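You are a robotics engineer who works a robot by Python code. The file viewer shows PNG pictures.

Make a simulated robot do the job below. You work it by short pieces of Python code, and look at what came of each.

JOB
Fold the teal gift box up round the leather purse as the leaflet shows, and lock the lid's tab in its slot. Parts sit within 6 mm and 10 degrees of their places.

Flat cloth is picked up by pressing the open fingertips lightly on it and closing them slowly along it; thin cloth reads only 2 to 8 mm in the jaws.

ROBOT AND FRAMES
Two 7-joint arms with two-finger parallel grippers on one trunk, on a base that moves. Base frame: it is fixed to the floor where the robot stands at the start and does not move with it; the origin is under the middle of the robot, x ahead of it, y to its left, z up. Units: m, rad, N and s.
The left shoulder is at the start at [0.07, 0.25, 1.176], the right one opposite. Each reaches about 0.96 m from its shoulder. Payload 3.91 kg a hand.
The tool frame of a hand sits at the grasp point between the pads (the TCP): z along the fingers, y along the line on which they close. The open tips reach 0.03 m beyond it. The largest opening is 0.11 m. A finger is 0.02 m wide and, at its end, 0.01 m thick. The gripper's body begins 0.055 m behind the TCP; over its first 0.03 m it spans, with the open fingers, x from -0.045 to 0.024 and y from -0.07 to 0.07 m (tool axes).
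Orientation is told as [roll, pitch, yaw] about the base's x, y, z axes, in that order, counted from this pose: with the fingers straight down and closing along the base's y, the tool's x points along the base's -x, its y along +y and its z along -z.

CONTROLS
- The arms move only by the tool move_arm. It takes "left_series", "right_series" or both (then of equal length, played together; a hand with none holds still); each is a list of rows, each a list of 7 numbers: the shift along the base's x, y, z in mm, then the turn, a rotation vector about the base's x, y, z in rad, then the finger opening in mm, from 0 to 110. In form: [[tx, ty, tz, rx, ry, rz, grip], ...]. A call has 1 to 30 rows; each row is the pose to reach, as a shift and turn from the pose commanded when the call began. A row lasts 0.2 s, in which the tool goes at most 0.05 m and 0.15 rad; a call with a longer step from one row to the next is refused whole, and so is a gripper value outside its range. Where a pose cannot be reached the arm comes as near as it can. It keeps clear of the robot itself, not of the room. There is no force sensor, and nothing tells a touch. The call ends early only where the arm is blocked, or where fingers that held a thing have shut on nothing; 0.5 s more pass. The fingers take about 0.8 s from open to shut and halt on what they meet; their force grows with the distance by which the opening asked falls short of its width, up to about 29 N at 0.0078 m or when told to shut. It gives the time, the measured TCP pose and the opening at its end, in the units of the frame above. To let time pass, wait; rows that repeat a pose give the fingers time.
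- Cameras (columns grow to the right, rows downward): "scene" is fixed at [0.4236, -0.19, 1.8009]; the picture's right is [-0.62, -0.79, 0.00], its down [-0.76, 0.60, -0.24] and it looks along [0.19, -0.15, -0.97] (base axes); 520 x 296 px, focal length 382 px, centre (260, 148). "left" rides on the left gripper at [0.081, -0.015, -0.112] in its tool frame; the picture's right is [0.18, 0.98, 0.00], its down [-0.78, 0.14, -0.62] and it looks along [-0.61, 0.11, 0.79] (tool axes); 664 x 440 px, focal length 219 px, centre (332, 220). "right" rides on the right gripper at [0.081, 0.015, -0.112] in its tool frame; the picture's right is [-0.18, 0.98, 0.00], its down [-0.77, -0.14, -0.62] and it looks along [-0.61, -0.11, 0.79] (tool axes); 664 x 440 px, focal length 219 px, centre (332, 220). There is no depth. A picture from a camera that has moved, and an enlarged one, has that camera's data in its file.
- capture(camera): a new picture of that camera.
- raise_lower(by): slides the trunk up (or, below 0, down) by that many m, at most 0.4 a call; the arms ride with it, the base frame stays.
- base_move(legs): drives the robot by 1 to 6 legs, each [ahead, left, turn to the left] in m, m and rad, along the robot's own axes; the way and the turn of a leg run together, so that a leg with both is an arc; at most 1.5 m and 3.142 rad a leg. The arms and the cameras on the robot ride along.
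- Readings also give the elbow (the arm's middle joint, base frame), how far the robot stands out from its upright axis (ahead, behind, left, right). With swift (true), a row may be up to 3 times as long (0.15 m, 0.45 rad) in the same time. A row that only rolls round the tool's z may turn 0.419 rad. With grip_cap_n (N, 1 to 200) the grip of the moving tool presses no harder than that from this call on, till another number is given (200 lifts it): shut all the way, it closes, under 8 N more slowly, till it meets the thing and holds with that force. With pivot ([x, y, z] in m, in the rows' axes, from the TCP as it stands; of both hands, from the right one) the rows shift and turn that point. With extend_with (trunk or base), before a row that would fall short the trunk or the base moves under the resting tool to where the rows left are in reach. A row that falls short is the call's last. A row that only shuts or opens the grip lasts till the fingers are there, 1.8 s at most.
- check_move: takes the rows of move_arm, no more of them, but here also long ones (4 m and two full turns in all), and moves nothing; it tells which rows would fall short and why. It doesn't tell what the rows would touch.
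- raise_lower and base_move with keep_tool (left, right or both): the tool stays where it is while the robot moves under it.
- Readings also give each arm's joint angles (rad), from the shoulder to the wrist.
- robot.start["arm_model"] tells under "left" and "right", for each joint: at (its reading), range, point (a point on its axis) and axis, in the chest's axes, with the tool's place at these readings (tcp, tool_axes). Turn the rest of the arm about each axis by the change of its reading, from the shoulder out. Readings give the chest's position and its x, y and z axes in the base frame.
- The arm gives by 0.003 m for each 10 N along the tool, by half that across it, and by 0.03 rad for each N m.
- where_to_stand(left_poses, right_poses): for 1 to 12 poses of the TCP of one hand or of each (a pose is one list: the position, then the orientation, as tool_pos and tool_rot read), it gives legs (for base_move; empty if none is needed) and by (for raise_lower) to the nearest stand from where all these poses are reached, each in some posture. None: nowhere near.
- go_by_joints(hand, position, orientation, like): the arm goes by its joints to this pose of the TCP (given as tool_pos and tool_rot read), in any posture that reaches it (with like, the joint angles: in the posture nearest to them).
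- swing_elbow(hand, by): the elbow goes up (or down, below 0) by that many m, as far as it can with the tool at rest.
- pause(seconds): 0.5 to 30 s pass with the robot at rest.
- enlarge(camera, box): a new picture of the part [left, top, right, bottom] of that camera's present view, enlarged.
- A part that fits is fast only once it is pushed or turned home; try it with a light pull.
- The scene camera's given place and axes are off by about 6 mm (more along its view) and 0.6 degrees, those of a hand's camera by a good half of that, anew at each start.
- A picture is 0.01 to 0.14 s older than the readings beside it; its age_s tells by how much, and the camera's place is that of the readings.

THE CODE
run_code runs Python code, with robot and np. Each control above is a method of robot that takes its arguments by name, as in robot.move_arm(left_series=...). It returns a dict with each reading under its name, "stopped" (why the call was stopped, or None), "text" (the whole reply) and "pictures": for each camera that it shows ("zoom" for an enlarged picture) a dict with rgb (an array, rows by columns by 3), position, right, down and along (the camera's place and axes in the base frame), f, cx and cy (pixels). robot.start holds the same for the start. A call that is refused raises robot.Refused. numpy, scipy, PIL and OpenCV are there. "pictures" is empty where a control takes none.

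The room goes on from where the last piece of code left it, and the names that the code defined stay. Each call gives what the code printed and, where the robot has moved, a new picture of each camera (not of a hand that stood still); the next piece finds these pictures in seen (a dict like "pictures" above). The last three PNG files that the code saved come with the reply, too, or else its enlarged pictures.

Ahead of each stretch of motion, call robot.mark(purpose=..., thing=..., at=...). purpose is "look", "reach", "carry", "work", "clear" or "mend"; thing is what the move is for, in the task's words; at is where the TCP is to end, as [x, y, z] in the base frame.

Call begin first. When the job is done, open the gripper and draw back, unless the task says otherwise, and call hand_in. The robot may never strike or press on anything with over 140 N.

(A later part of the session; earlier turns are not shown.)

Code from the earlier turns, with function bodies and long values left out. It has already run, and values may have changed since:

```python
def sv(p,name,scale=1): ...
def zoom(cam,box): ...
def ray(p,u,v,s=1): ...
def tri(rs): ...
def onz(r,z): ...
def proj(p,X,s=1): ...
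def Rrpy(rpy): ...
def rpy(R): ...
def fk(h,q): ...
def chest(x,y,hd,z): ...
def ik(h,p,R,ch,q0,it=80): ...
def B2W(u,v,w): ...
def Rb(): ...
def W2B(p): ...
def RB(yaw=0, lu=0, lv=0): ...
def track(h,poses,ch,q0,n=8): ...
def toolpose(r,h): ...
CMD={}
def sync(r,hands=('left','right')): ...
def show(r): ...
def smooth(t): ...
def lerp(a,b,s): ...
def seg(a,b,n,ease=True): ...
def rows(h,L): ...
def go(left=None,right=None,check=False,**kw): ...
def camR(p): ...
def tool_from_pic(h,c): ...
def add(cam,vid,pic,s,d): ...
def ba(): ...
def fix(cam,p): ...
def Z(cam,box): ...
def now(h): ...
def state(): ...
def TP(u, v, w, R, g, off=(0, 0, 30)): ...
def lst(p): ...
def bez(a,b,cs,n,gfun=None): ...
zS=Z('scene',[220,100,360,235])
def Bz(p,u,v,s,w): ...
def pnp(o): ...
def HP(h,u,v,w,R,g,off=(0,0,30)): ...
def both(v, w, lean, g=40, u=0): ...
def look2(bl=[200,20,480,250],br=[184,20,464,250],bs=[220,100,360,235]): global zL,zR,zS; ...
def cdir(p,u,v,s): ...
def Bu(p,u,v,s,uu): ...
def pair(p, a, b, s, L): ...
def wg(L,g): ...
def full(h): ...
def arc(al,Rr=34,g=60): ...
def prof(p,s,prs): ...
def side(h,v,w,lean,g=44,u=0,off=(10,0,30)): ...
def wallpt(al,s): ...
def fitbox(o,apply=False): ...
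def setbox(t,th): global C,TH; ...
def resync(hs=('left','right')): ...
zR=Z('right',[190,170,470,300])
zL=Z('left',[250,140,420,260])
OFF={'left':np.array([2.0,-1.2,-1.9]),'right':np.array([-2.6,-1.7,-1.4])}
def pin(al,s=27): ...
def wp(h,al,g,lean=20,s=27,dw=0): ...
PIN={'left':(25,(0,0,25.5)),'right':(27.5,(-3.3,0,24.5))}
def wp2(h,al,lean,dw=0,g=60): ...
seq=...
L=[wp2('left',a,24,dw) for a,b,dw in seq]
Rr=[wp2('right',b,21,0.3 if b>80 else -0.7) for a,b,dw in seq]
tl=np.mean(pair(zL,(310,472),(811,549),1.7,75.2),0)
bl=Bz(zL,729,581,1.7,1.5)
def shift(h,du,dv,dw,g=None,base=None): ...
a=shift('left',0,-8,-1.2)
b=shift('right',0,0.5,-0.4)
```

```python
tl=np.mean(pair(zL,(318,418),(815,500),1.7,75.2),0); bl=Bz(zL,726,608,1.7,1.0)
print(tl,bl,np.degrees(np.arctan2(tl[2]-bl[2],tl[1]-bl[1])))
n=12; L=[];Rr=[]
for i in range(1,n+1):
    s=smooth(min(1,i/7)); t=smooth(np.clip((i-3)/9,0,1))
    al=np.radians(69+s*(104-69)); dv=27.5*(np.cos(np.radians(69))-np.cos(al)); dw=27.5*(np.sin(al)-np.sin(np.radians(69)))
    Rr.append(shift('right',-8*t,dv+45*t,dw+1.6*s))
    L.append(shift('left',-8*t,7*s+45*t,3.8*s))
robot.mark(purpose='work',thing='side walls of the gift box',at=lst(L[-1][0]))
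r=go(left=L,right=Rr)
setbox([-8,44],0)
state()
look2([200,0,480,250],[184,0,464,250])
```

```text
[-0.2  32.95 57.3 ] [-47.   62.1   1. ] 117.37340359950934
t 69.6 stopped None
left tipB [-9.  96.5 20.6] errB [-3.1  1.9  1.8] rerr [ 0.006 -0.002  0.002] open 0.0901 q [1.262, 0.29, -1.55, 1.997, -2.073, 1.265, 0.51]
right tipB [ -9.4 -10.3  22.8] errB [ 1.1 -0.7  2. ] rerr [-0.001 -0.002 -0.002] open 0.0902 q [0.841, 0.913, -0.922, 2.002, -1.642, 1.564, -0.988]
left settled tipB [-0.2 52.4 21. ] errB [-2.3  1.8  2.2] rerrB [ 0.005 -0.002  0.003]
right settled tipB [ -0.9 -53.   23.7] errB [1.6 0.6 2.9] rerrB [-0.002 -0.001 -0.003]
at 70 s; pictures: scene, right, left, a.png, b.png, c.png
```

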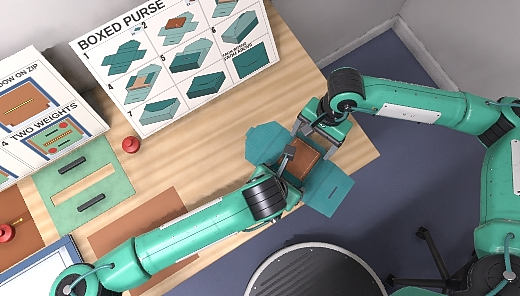

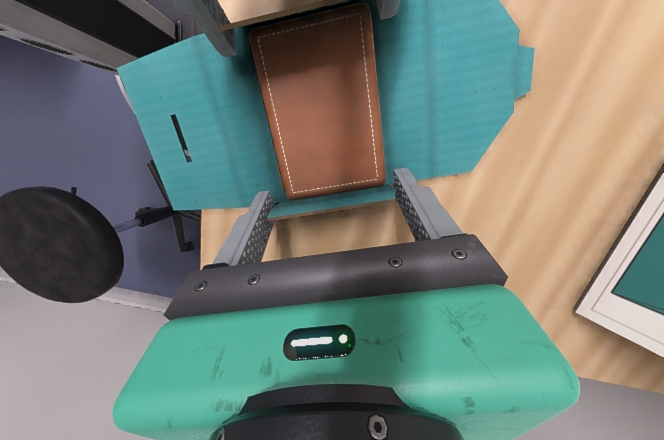

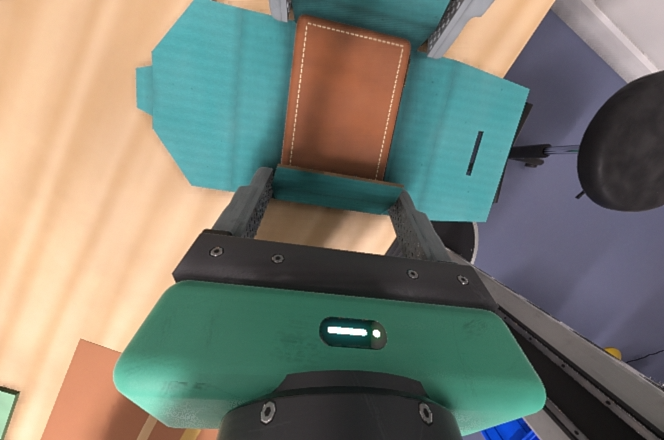

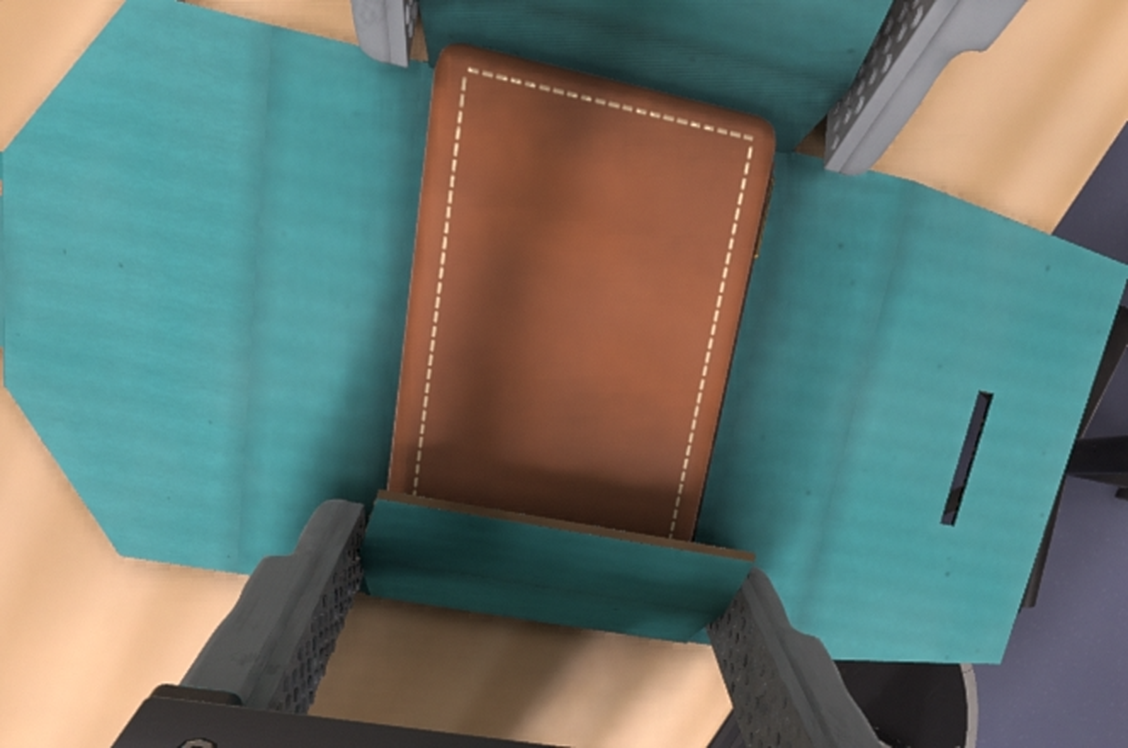

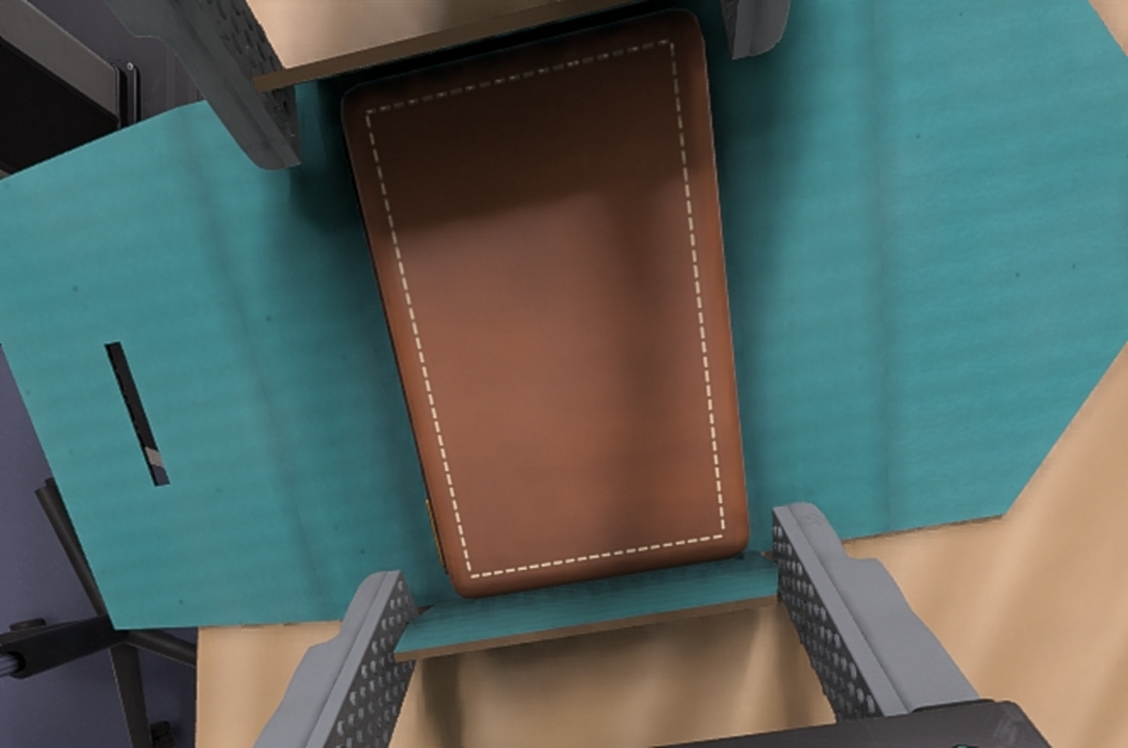

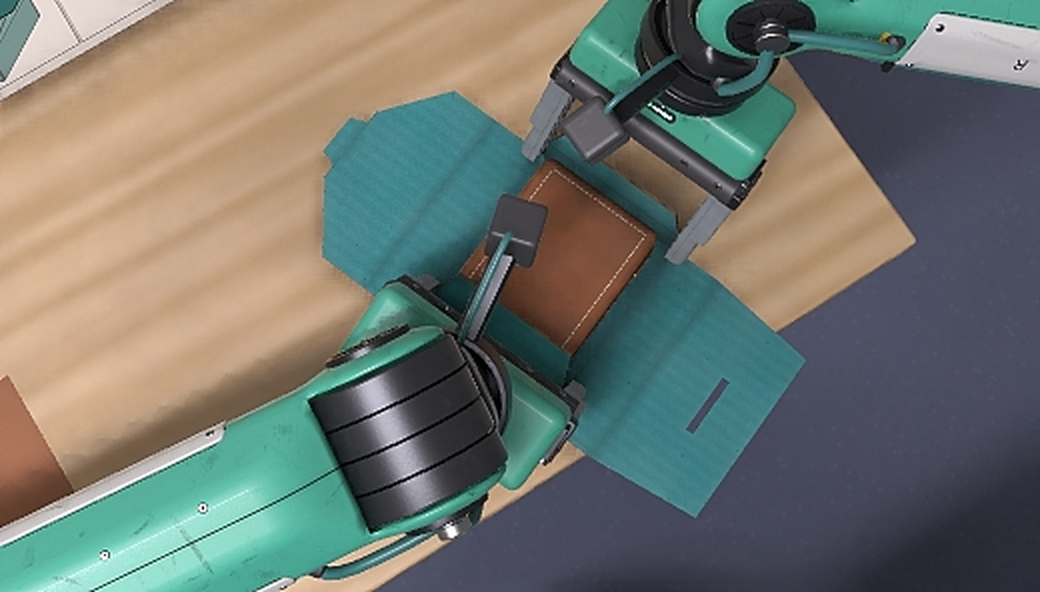

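```python
f1=fitbox([(zL,1.7,'lidL',(120,556)),(zL,1.7,'frontL',(1002,663)),(zL,1.7,'frontR',(1128,266))])
f2=fitbox([(zR,1.7,'lidR',(1004,515)),(zR,1.7,'frontR',(114,629))])
f3=fitbox([(zS,2,'lidR',(453,90)),(zS,2,'lidL',(322,255)),(zS,2,'frontL',(695,517)),(zS,2,'frontR',(805,359))])
setbox([0,f3[0][1]],np.radians(-0.3))
tl=np.mean(pair(zL,(377,499),(755,562),1.7,75.2),0); tr=np.mean(pair(zR,(392,652),(776,596),1.7,75.2),0)
print(tl,tr,pair(zL,(120,556),(1002,663),1.7,255.7),pair(zR,(1004,515),(114,629),1.7,255.7))
print('purse',pair(zR,(470,577),(724,536),1.7,65.3),pair(zR,(367,112),(672,42),1.7,65.3))
for h in ('left','right'):
    p,R=now(h); print(h,[W2B(p+R@np.array([x,0,z])).round(1) for x,z in ((0.01,0.03),(-0.01,0.03),(0,0.026))], 'cmd',(W2B(CMD[h][0]+CMD[h][1]@np.array([0,0,0.026]))-OFF[h]).round(1))
z=Z('left',[370,165,440,235]); sv(z,'a.png',1.5)
z=Z('right',[180,0,270,70]); sv(z,'b.png',1.5)
```

```text
shift [-0.9  5.3] turn -0.05 res [[3.6, 0.2], [-3.4, 0.4], [-0.3, -0.7]]
shift [-1.4  5.4] turn -0.38 res [[2.4, -0.1], [-2.4, 0.1]]
shift [1.5 5.3] turn -0.21 res [[0.7, 0.2], [1.1, -0.2], [-1.3, -0.1], [-0.6, 0.1]]
[-0.4 35.1 60.7] [ -0.9  -61.15  66.  ] (array([110.9,  63.4,   6.7]), array([-144.7,   54.9,    6.7])) (array([110.1, -63.1,   5.1]), array([-145.5,  -55. ,    5.1]))
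purse (array([-31.1, -54.4,  22.3]), array([ 34.2, -54.5,  22.3])) (array([-30.9,  47. ,  23.8]), array([34.4, 46.7, 23.8]))
left [array([-0.3, 38. , 25. ]), array([-0.5, 56.3, 17. ]), array([-0.4, 48.8, 24.7])] cmd [-0.2 48.  24.4]
right [array([ -0.6, -49. ,  27.3]), array([ -0.6, -67.6,  20.1]), array([ -0.6, -59.7,  27.5])] cmd [  0.3 -58.6  26. ]
at 70 s; pictures: a.png, b.png
```

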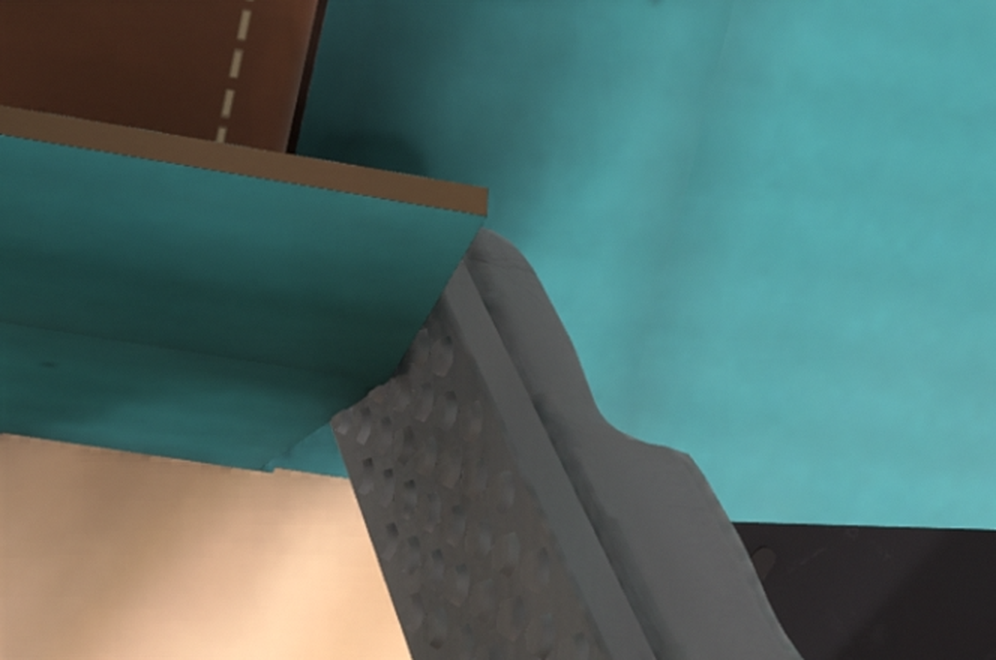

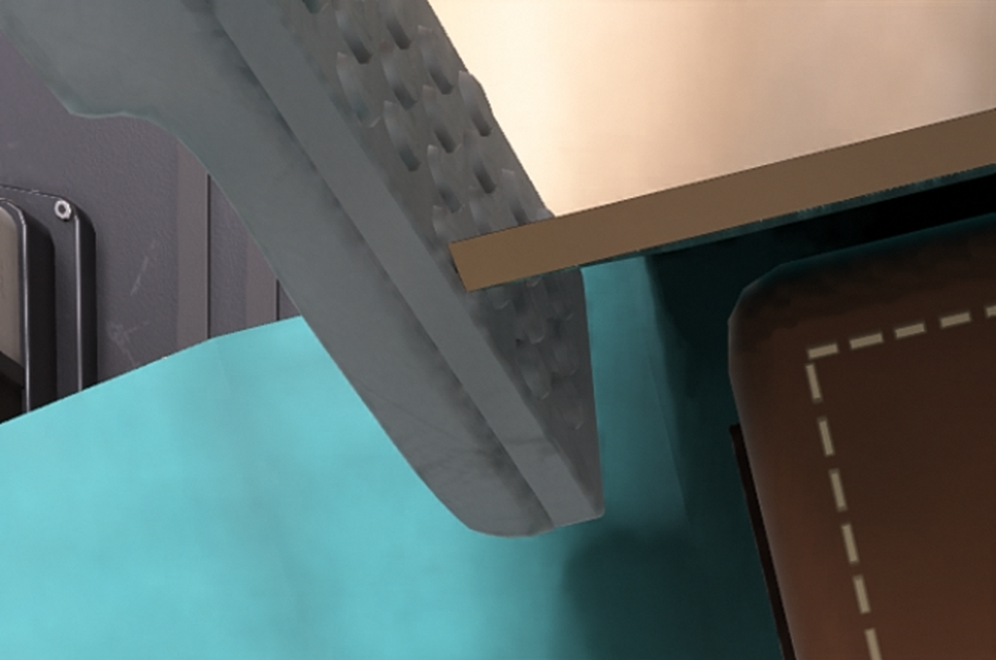

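```python
OFF={'left':np.array([2.0,-1.9,-2.0]),'right':np.array([-2.3,-0.8,-2.3])}
PIN={'left':(23.5,(-4.1,0,24.9)),'right':(24.7,(-3.6,0,25))}
seq=[(115,91,0.5,-0.7),(105,91,0.5,-1.5),(92,91,0.5,-1.5),(79,91,0,-1.5),(71,93,-0.7,-1),(70,100,-1,0),(70,107,-1,-0.3),(70,109,-1,-0.3)]
L=[wp2('left',a,24,dl) for a,b,dl,dr in seq]; Rr=[wp2('right',b,21,dr) for a,b,dl,dr in seq]
print(rows('left',L[:1]),rows('right',Rr[:1]))
robot.mark(purpose='work',thing='side walls of the gift box',at=lst(Rr[-1][0]))
r=go(left=L,right=Rr)
state()
look2([200,0,480,250],[184,0,464,250])
```

```text
[[0.058310073661638206, 0.9767985183649075, -1.211456560166413, -2.970609836923491e-17, -3.1228571942678296e-19, -0.005235987755982948, 60.0]] [[-0.03483668812764851, -0.1395500948687678, -1.6548446748143597, -2.8739235150639124e-17, 6.053323216725439e-18, -0.0052359877559829925, 60.0]]
t 71.3 stopped None
left tipB [-0.6 65.6 21. ] errB [-2.7  1.5  4.1] rerr [ 0.001 -0.002  0.003] open 0.0901 q [1.255, 0.335, -1.552, 2.042, -2.075, 1.26, 0.504]
right tipB [ -1.1 -52.5  22.3] errB [ 1.2 -1.1  4.1] rerr [-0.001 -0.001  0.003] open 0.0906 q [0.843, 0.899, -0.929, 2.009, -1.649, 1.566, -0.972]
left settled tipB [-0.2 65.4 19.6] errB [-2.3  1.2  2.7] rerrB [ 0.003 -0.     0.005]
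right settled tipB [ -1.9 -50.9  21.3] errB [0.5 0.5 3.1] rerrB [-0.002  0.002  0.005]
at 71 s; pictures: scene, right, left, a.png, b.png, c.png
```

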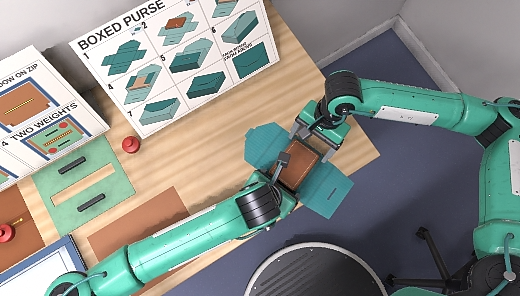

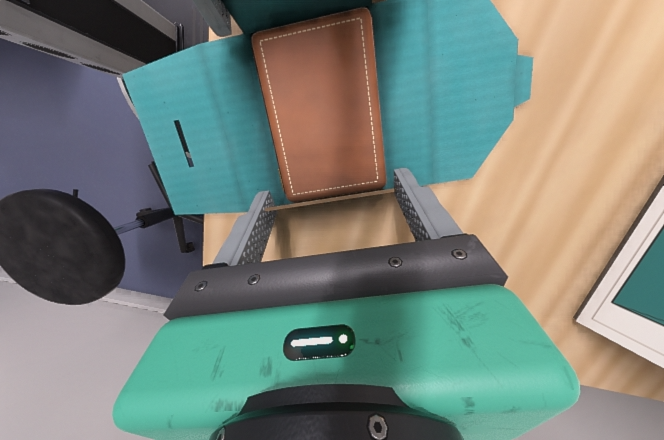

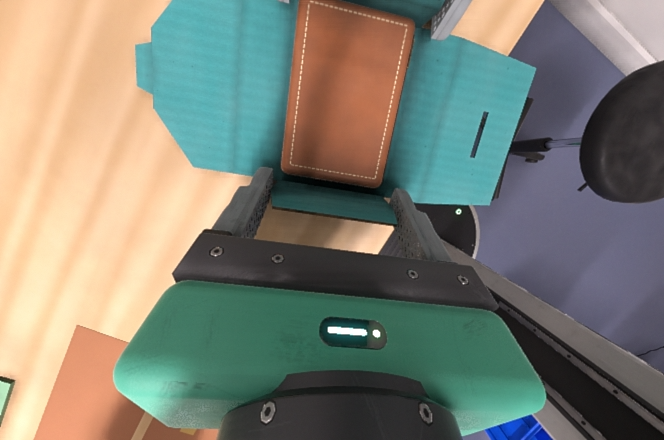

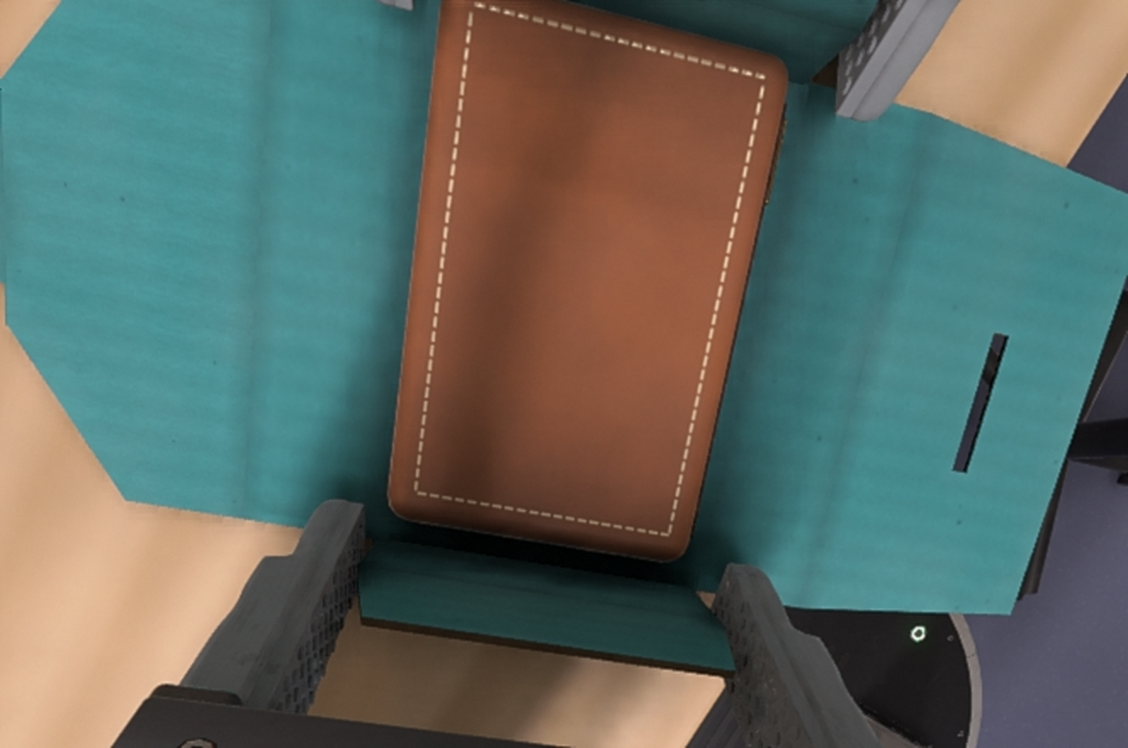

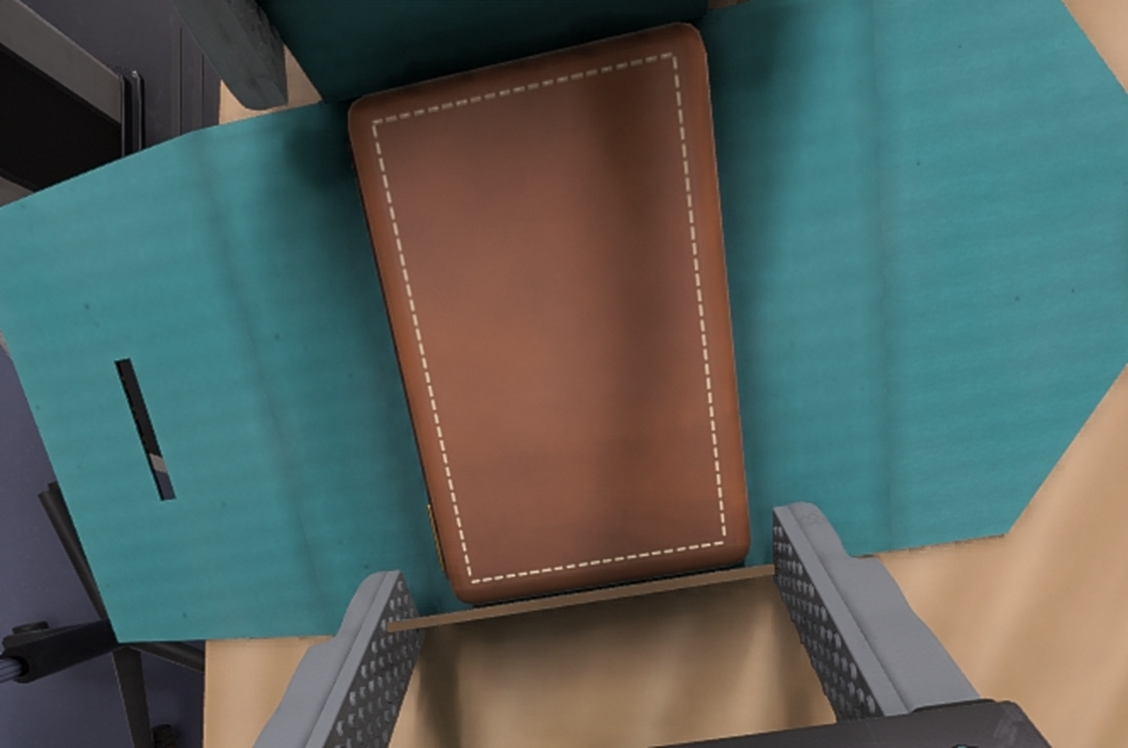

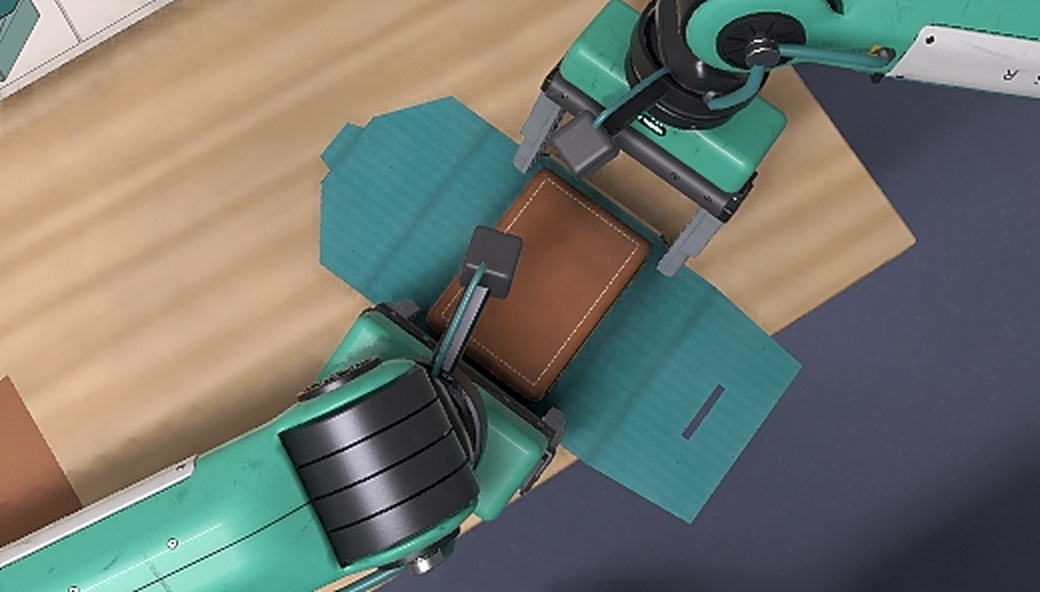

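```python
f3=fitbox([(zS,2,'lidR',(450,95)),(zS,2,'lidL',(319,260)),(zS,2,'frontL',(691,523)),(zS,2,'frontR',(802,366))])
setbox([0,f3[0][1]],0)
pl=pair(zL,(416,493),(669,534),1.7,65.3); print(pl,pair(zL,(472,5),(765,76),1.7,65.3),pair(zL,(127,500),(1013,614),1.7,257))
pr=pair(zR,(470,582),(725,542),1.7,65.3); print(pr,pair(zR,(1009,533),(118,642),1.7,257))
Rr=[shift('right',0,dv,dw) for dv,dw in ((1.5,-0.2),(3.2,-0.4),(3.2,-0.4),(0,0.8),(-4,1.2),(-7,1))]
L=[shift('left',0,0,-0.3)]*3+[shift('left',0,0,0.5)]*3
robot.mark(purpose='work',thing='side walls of the gift box',at=lst(Rr[-1][0]))
r=go(left=L+wg(L[-1:],102),right=Rr+wg(Rr[-1:],102))
state()
look2([200,0,480,250],[184,0,464,250])
```

```text
shift [1.  3.8] turn -0.08 res [[0.9, 0.3], [1.0, -0.3], [-1.1, -0.2], [-0.8, 0.3]]
(array([34.8, 48.3, 18.4]), array([-30.5,  48. ,  18.4])) (array([ 34.8, -53.1,  19. ]), array([-30.5, -53.5,  19. ])) (array([111.2,  62.8,   1.9]), array([-145.7,   55. ,    1.9]))
(array([-32.5, -52.2,  20.8]), array([ 32.8, -52.2,  20.8])) (array([109.7, -64.1,   3.1]), array([-147.2,  -55.9,    3.1]))
t 73.0 stopped None
left tipB [-0.3 61.5 20.1] errB [-2.4  1.1  2.7] rerr [0.003 0.002 0.005] open 0.1022 q [1.255, 0.335, -1.552, 2.04, -2.075, 1.26, 0.504]
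right tipB [ -0.2 -62.2  21.2] errB [ 2.  -0.2  1.9] rerr [ 0.005  0.002 -0.003] open 0.1023 q [0.838, 0.911, -0.922, 2.002, -1.642, 1.56, -0.984]
left settled tipB [-2.  61.7 19.5] errB [-4.   1.3  2.1] rerrB [ 0.003 -0.     0.007]
right settled tipB [ -0.  -60.   21.1] errB [2.2 2.1 1.8] rerrB [ 0.003  0.001 -0.003]
at 73 s; pictures: scene, right, left, a.png, b.png, c.png
```

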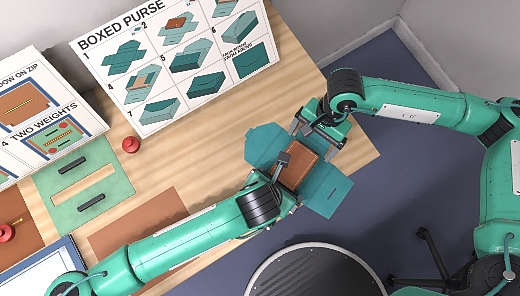

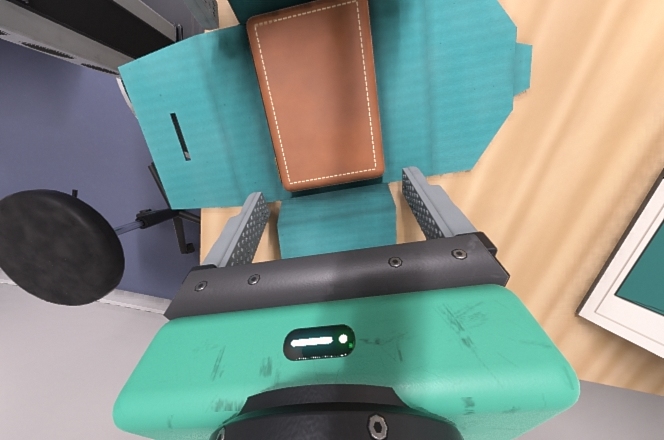

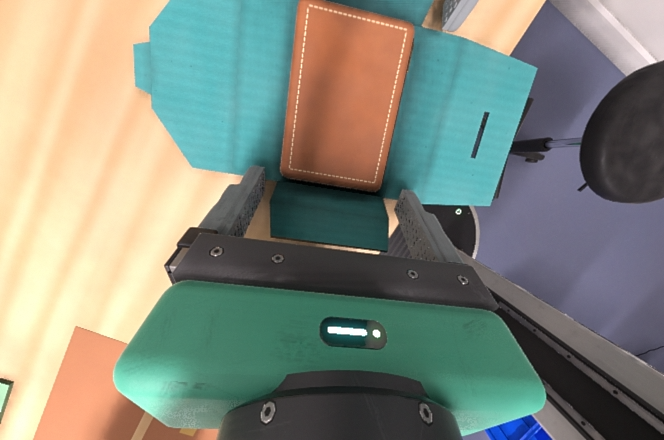

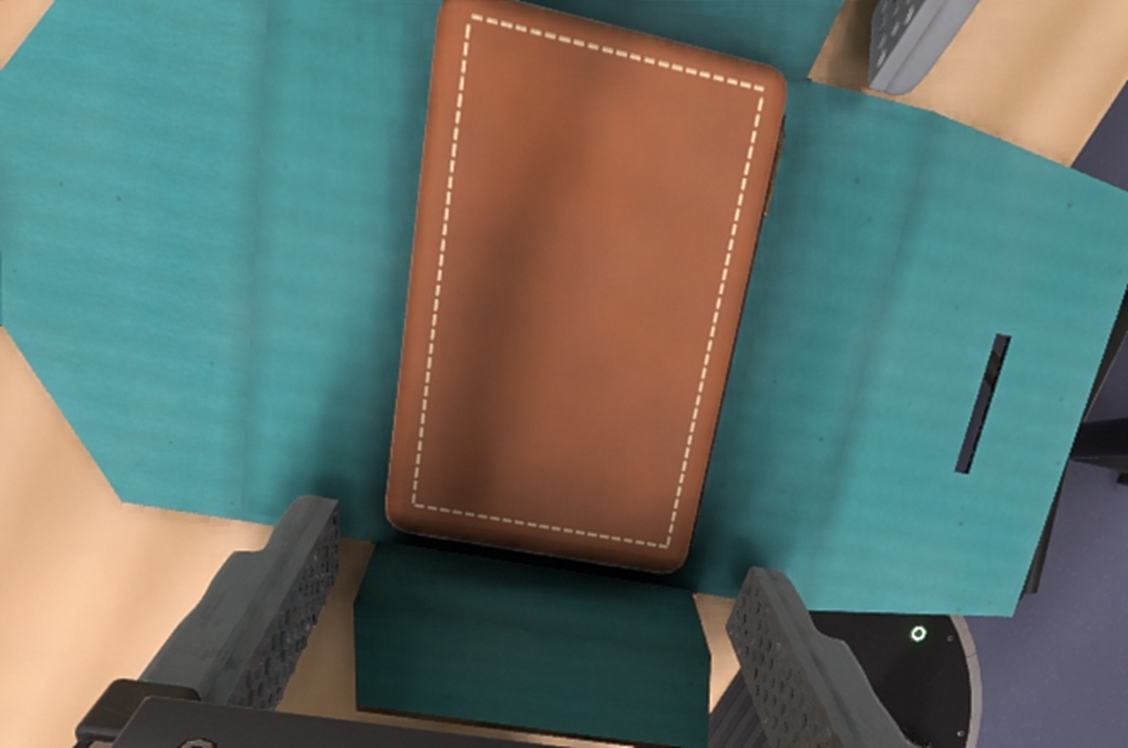

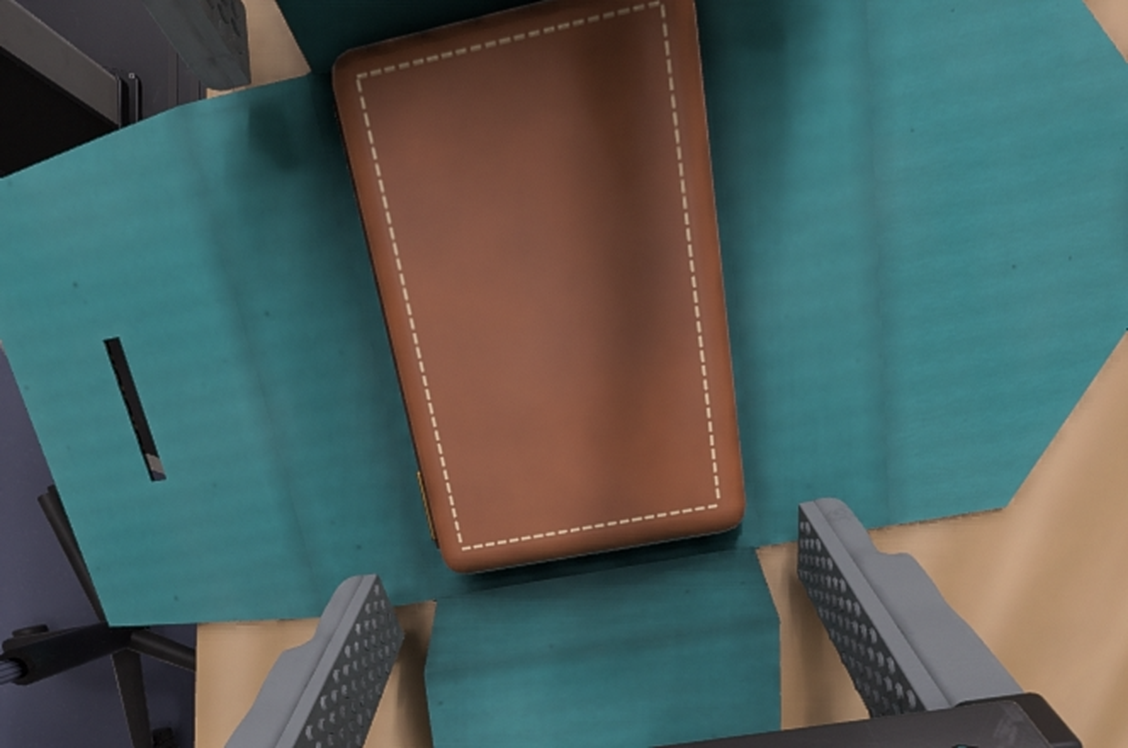

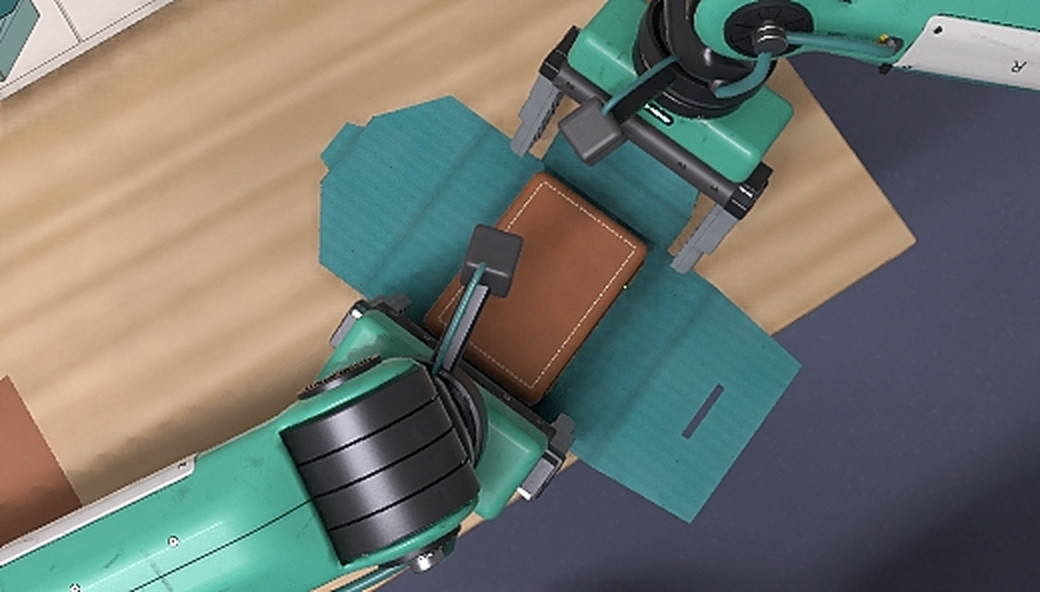

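```python
prof(zL,1.7,[((374,542),(693,593),91.2),((354,602),(712,659),91.2),((357,706),(707,749),75.2)])
prof(zR,1.7,[((437,600),(756,547),91.2),((425,675),(779,620),91.2)])
print(pair(zL,(413,505),(668,547),1.7,65.3),pair(zR,(461,549),(719,505),1.7,65.3))
z=Z('left',[240,160,430,270]); sv(z,'a.png',1.5); zA=z
z=Z('right',[240,160,430,270]); sv(z,'b.png',1.5); zB=z
```

```text
[array([-1.3, 63.6,  3.6]), array([-1.9, 76.6, 28. ]), array([-2. , 91.4, 57.7])] [(62.0, 27.7), (63.7, 33.1)]
[array([ -0.3, -63. ,   2.7]), array([ -0.7, -78.3,  25.9])] [(56.6, 27.8)]
(array([33.2, 51.4, 20.5]), array([-32.1,  51.3,  20.5])) (array([-31. , -48.5,  20.6]), array([ 34.3, -48.6,  20.6]))
at 73 s; pictures: a.png, b.png
```

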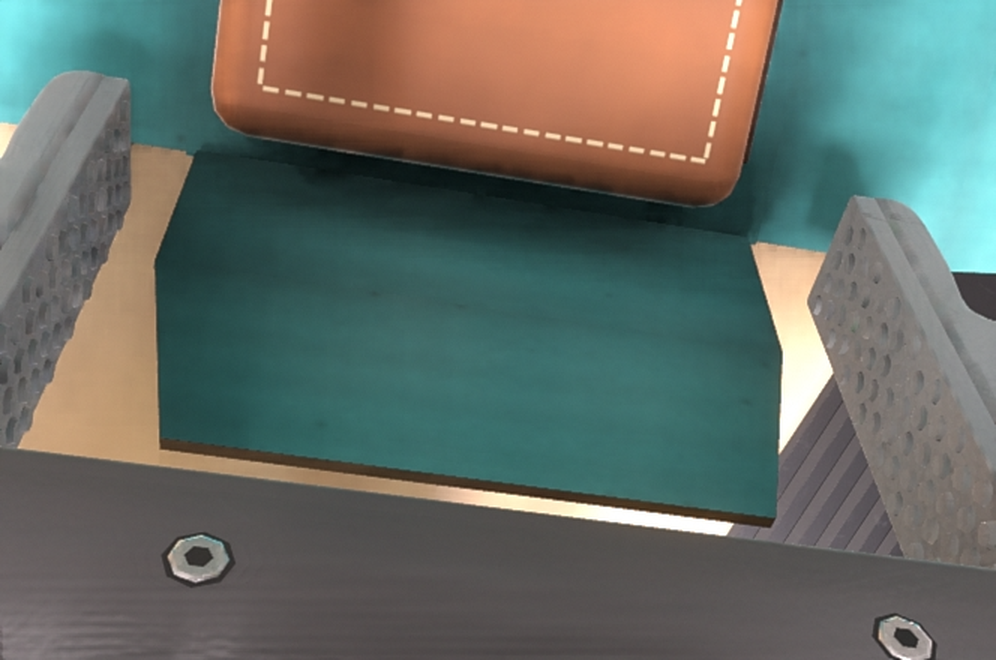

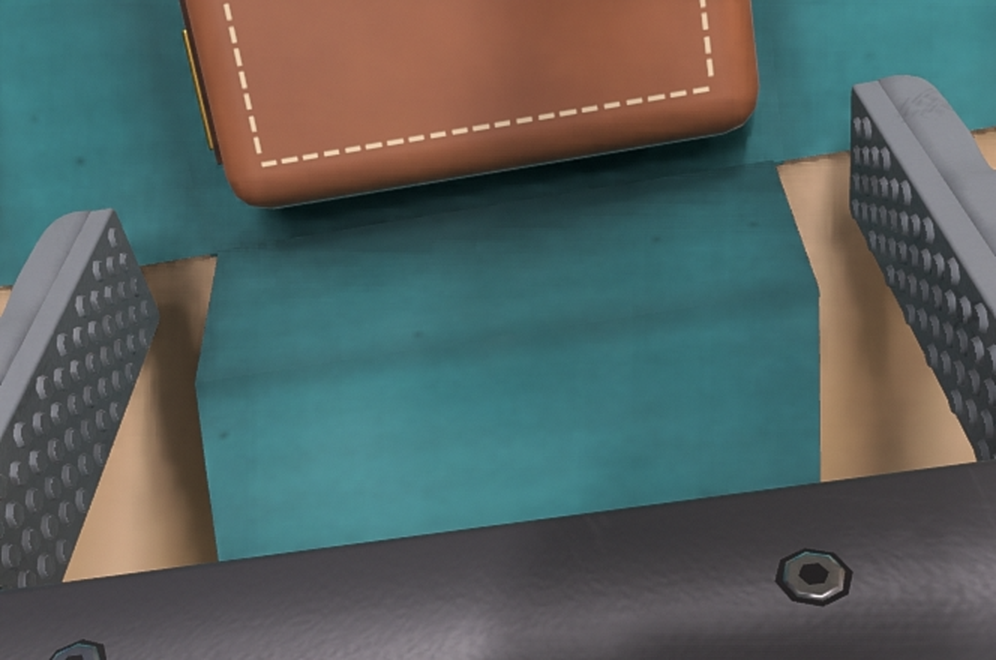

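```python
OFF={'left':np.array([2.3,-1.4,-2.0]),'right':np.array([-2.6,-1.2,-1.8])}
def fpin(al,be,s=23):
    a=np.radians(al); b=np.radians(al+be); return 63.8+30.2*np.cos(a)+s*np.cos(b),0.9+30.2*np.sin(a)+s*np.sin(b)
def fp(h,al,be,g,lean=55,s=23): 
    return side(h,*fpin(al,be,s),lean,g,0,(-10,0,23))
a=fp('left',62.5,1.5,100); b=fp('right',56.5,1.5,100)
L=seg(CMD['left'],a,7); Rr=seg(CMD['right'],b,7)
go(left=L+[fp('left',66,116,60)],right=Rr+[fp('right',66,116,60)],check=True)
robot.mark(purpose='reach',thing='side flaps of the gift box',at=lst(a[0]))
r=go(left=L,right=Rr)
state()
look2([220,100,460,270],[204,100,444,270])
```

```text
every row is in reach
t 74.9 stopped None
left tipB [-0.  76.8 54.5] errB [-2.5  1.8  4.1] rerr [ 0.003 -0.006  0.004] open 0.1022 q [1.018, 0.607, -1.459, 2.248, -2.489, 0.806, 0.524]
right tipB [ -0.6 -82.2  51. ] errB [2.  0.2 3. ] rerr [ 0.001 -0.003  0.   ] open 0.0996 q [0.653, 0.965, -0.716, 1.758, -1.094, 1.47, -1.375]
left settled tipB [-0.3 76.7 52.4] errB [-2.8  1.7  1.9] rerrB [ 0.003 -0.004  0.006]
right settled tipB [ -1.7 -82.2  50.3] errB [0.9 0.2 2.3] rerrB [-0.001 -0.002  0.001]
at 75 s; pictures: scene, right, left, a.png, b.png, c.png
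```

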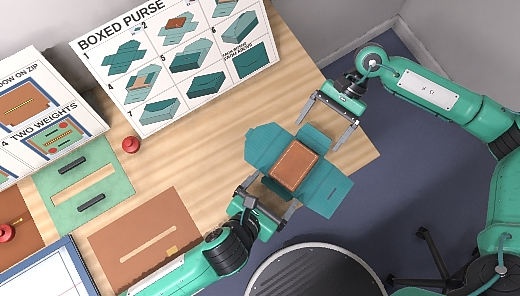

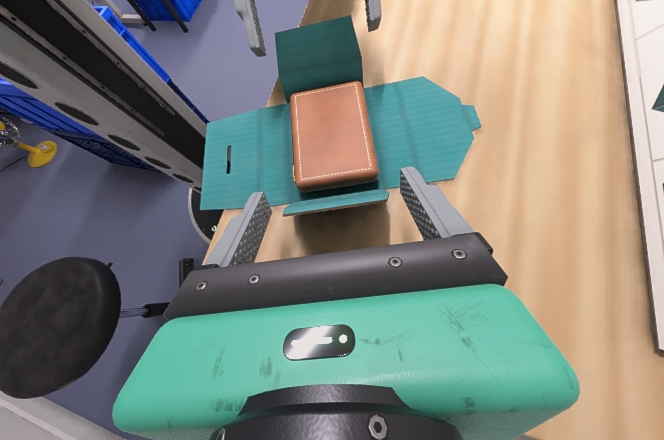

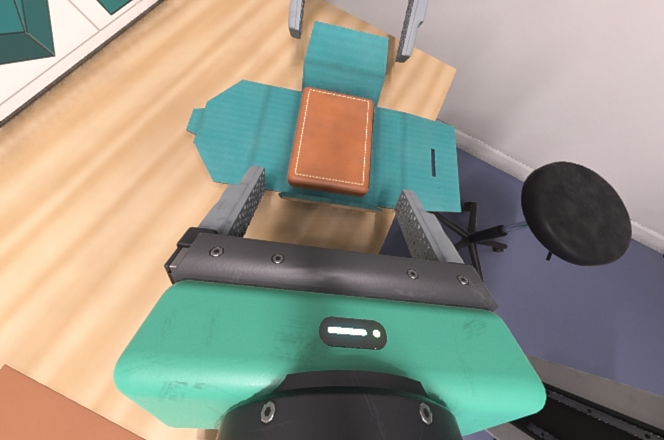

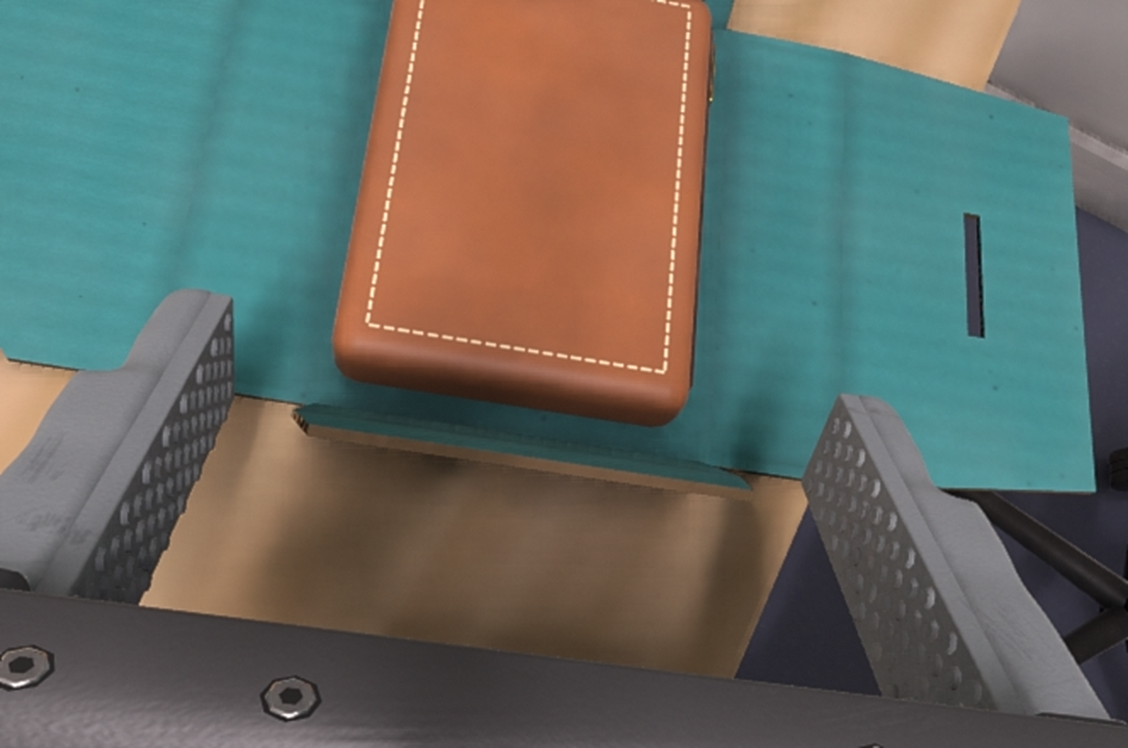

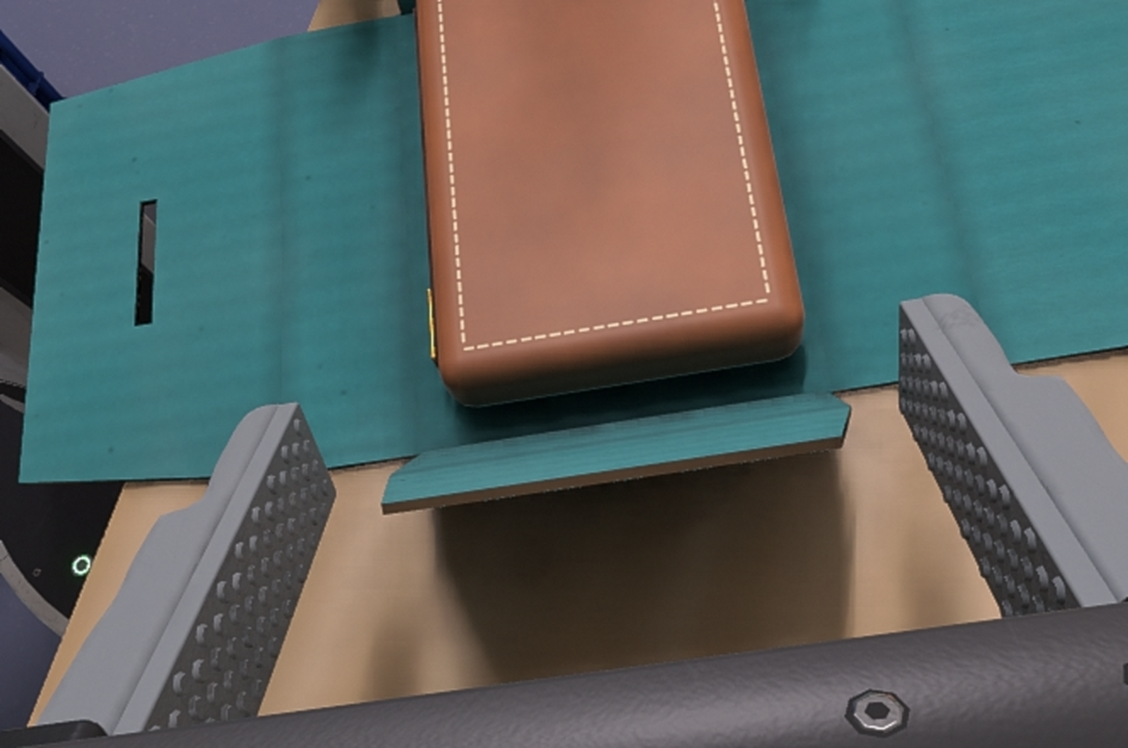

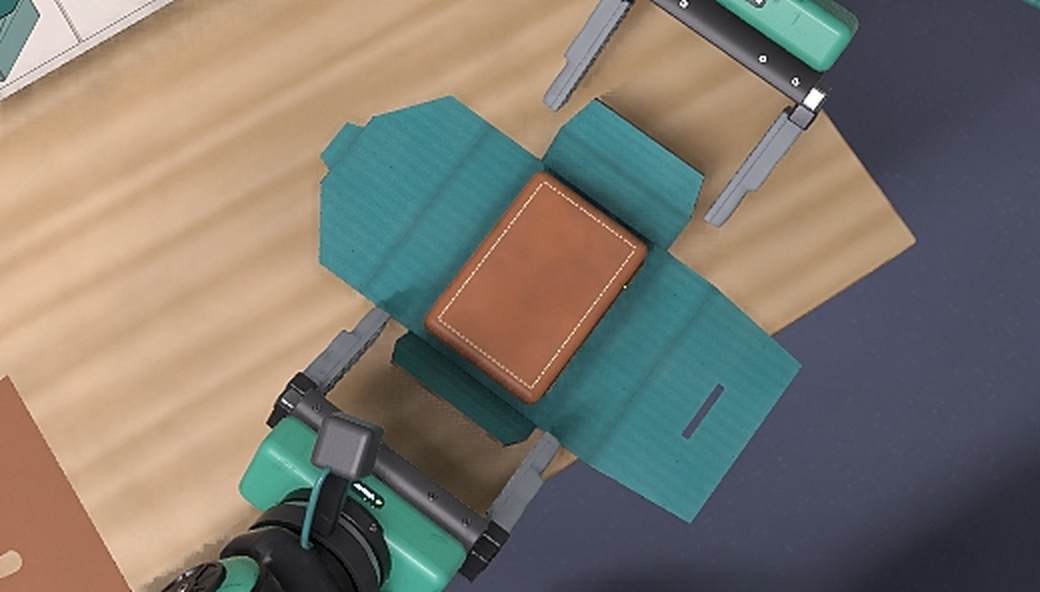

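```python
def totool(h,pb):
    p,R=now(h); return (R.T@(B2W(*pb)-p)*1000).round(1)
for h,zz,prs in (('left',zL,[((307,424),(749,488),75.2),((293,411),(744,478),91.2)]),('right',zR,[((381,504),(843,437),75.2),((386,478),(851,407),91.2)])):
    for a,b,Ln in prs:
        q=np.mean(pair(zz,a,b,1.7,Ln),0); print(h,q,totool(h,q))
fL=full('left');fR=full('right')
print(W2B(tri([ray(zL,307,424,1.7),ray(fR,351.5,15.5)])[0]),W2B(tri([ray(zR,843,437,1.7),ray(fL,315.5,21.5)])[0]))
```

```text
left [-0.5 89.5 56. ] [-4.5  0.1 17.4]
left [-1.3 76.3 28. ] [-19.7   1.1  44.3]
right [ -1.3  -97.35  57.2 ] [-3.   0.5 13.7]
right [ -1.8  -80.85  29.  ] [-16.6  -0.3  43.4]
[36.7492 91.0188 59.4433] [ 36.3573 -96.7231  55.0953]
at 75 s; pictures: none, as the robot has not moved
```

```python
def fp2(h,al,be,g=55,lean=55): 
    return side(h,*fpin(al,be,21),lean,g,0,(-10,0,25.5))
seq=[(3,5),(6,15),(9,28),(11,42),(13,56),(15,70),(17,82),(18,88)]
L=[fp2('left',62+da,be) for da,be in seq]; Rr=[fp2('right',57+da*23/18,be) for da,be in seq]
print(rows('left',L[:1]),rows('right',Rr[:1]))
robot.mark(purpose='work',thing='side flaps of the gift box',at=lst(L[-1][0]))
r=go(left=wg([CMD['left']],55),right=wg([CMD['right']],55),grip_cap_n=8)
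if min(r['left_opening'],r['right_opening'])>0.076:
    r=go(left=L,right=Rr)
state()
look2([220,60,460,250],[204,60,444,250])
```

```text
[[0.5084180572026975, -1.969402070195747, 1.0779910690253969, 3.183988830096884e-17, -1.2856709636479475e-17, 1.4236998800452914e-17, 55.0]] [[-0.8829398824492518, 3.380096582458192, 2.2757892552520698, -2.3677624170459966e-17, -4.768427735034128e-18, -1.634425892768686e-17, 55.0]]
t 76.6 stopped None
left tipB [-0.4 76.4 54.1] errB [-2.7  1.4  3.6] rerr [ 0.001 -0.     0.001] open 0.0802 q [1.016, 0.607, -1.457, 2.246, -2.487, 0.803, 0.524]
right tipB [ -0.6 -82.4  51.5] errB [ 2.  -0.1  3.4] rerr [ 0.005 -0.001  0.   ] open 0.0811 q [0.651, 0.965, -0.714, 1.756, -1.089, 1.47, -1.375]
t 78.6 stopped None
left tipB [ 0.9 39.2 43.1] errB [-1.6  1.6  4.5] rerr [-0.001 -0.003  0.004] open 0.0808 q [1.011, 0.508, -1.468, 2.152, -2.512, 0.803, 0.529]
right tipB [ -0.1 -37.7  42. ] errB [2.6 2.5 3.1] rerr [ 0.006 -0.001  0.003] open 0.0813 q [0.637, 0.923, -0.744, 1.826, -1.14, 1.403, -1.309]
left settled tipB [ 0.1 38.2 42. ] errB [-2.3  0.6  3.4] rerrB [-0.001 -0.     0.004]
right settled tipB [ -0.2 -38.9  41.6] errB [2.5 1.3 2.6] rerrB [ 0.006 -0.002  0.004]
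at 79 s; pictures: scene, right, left, a.png, b.png, c.png
```

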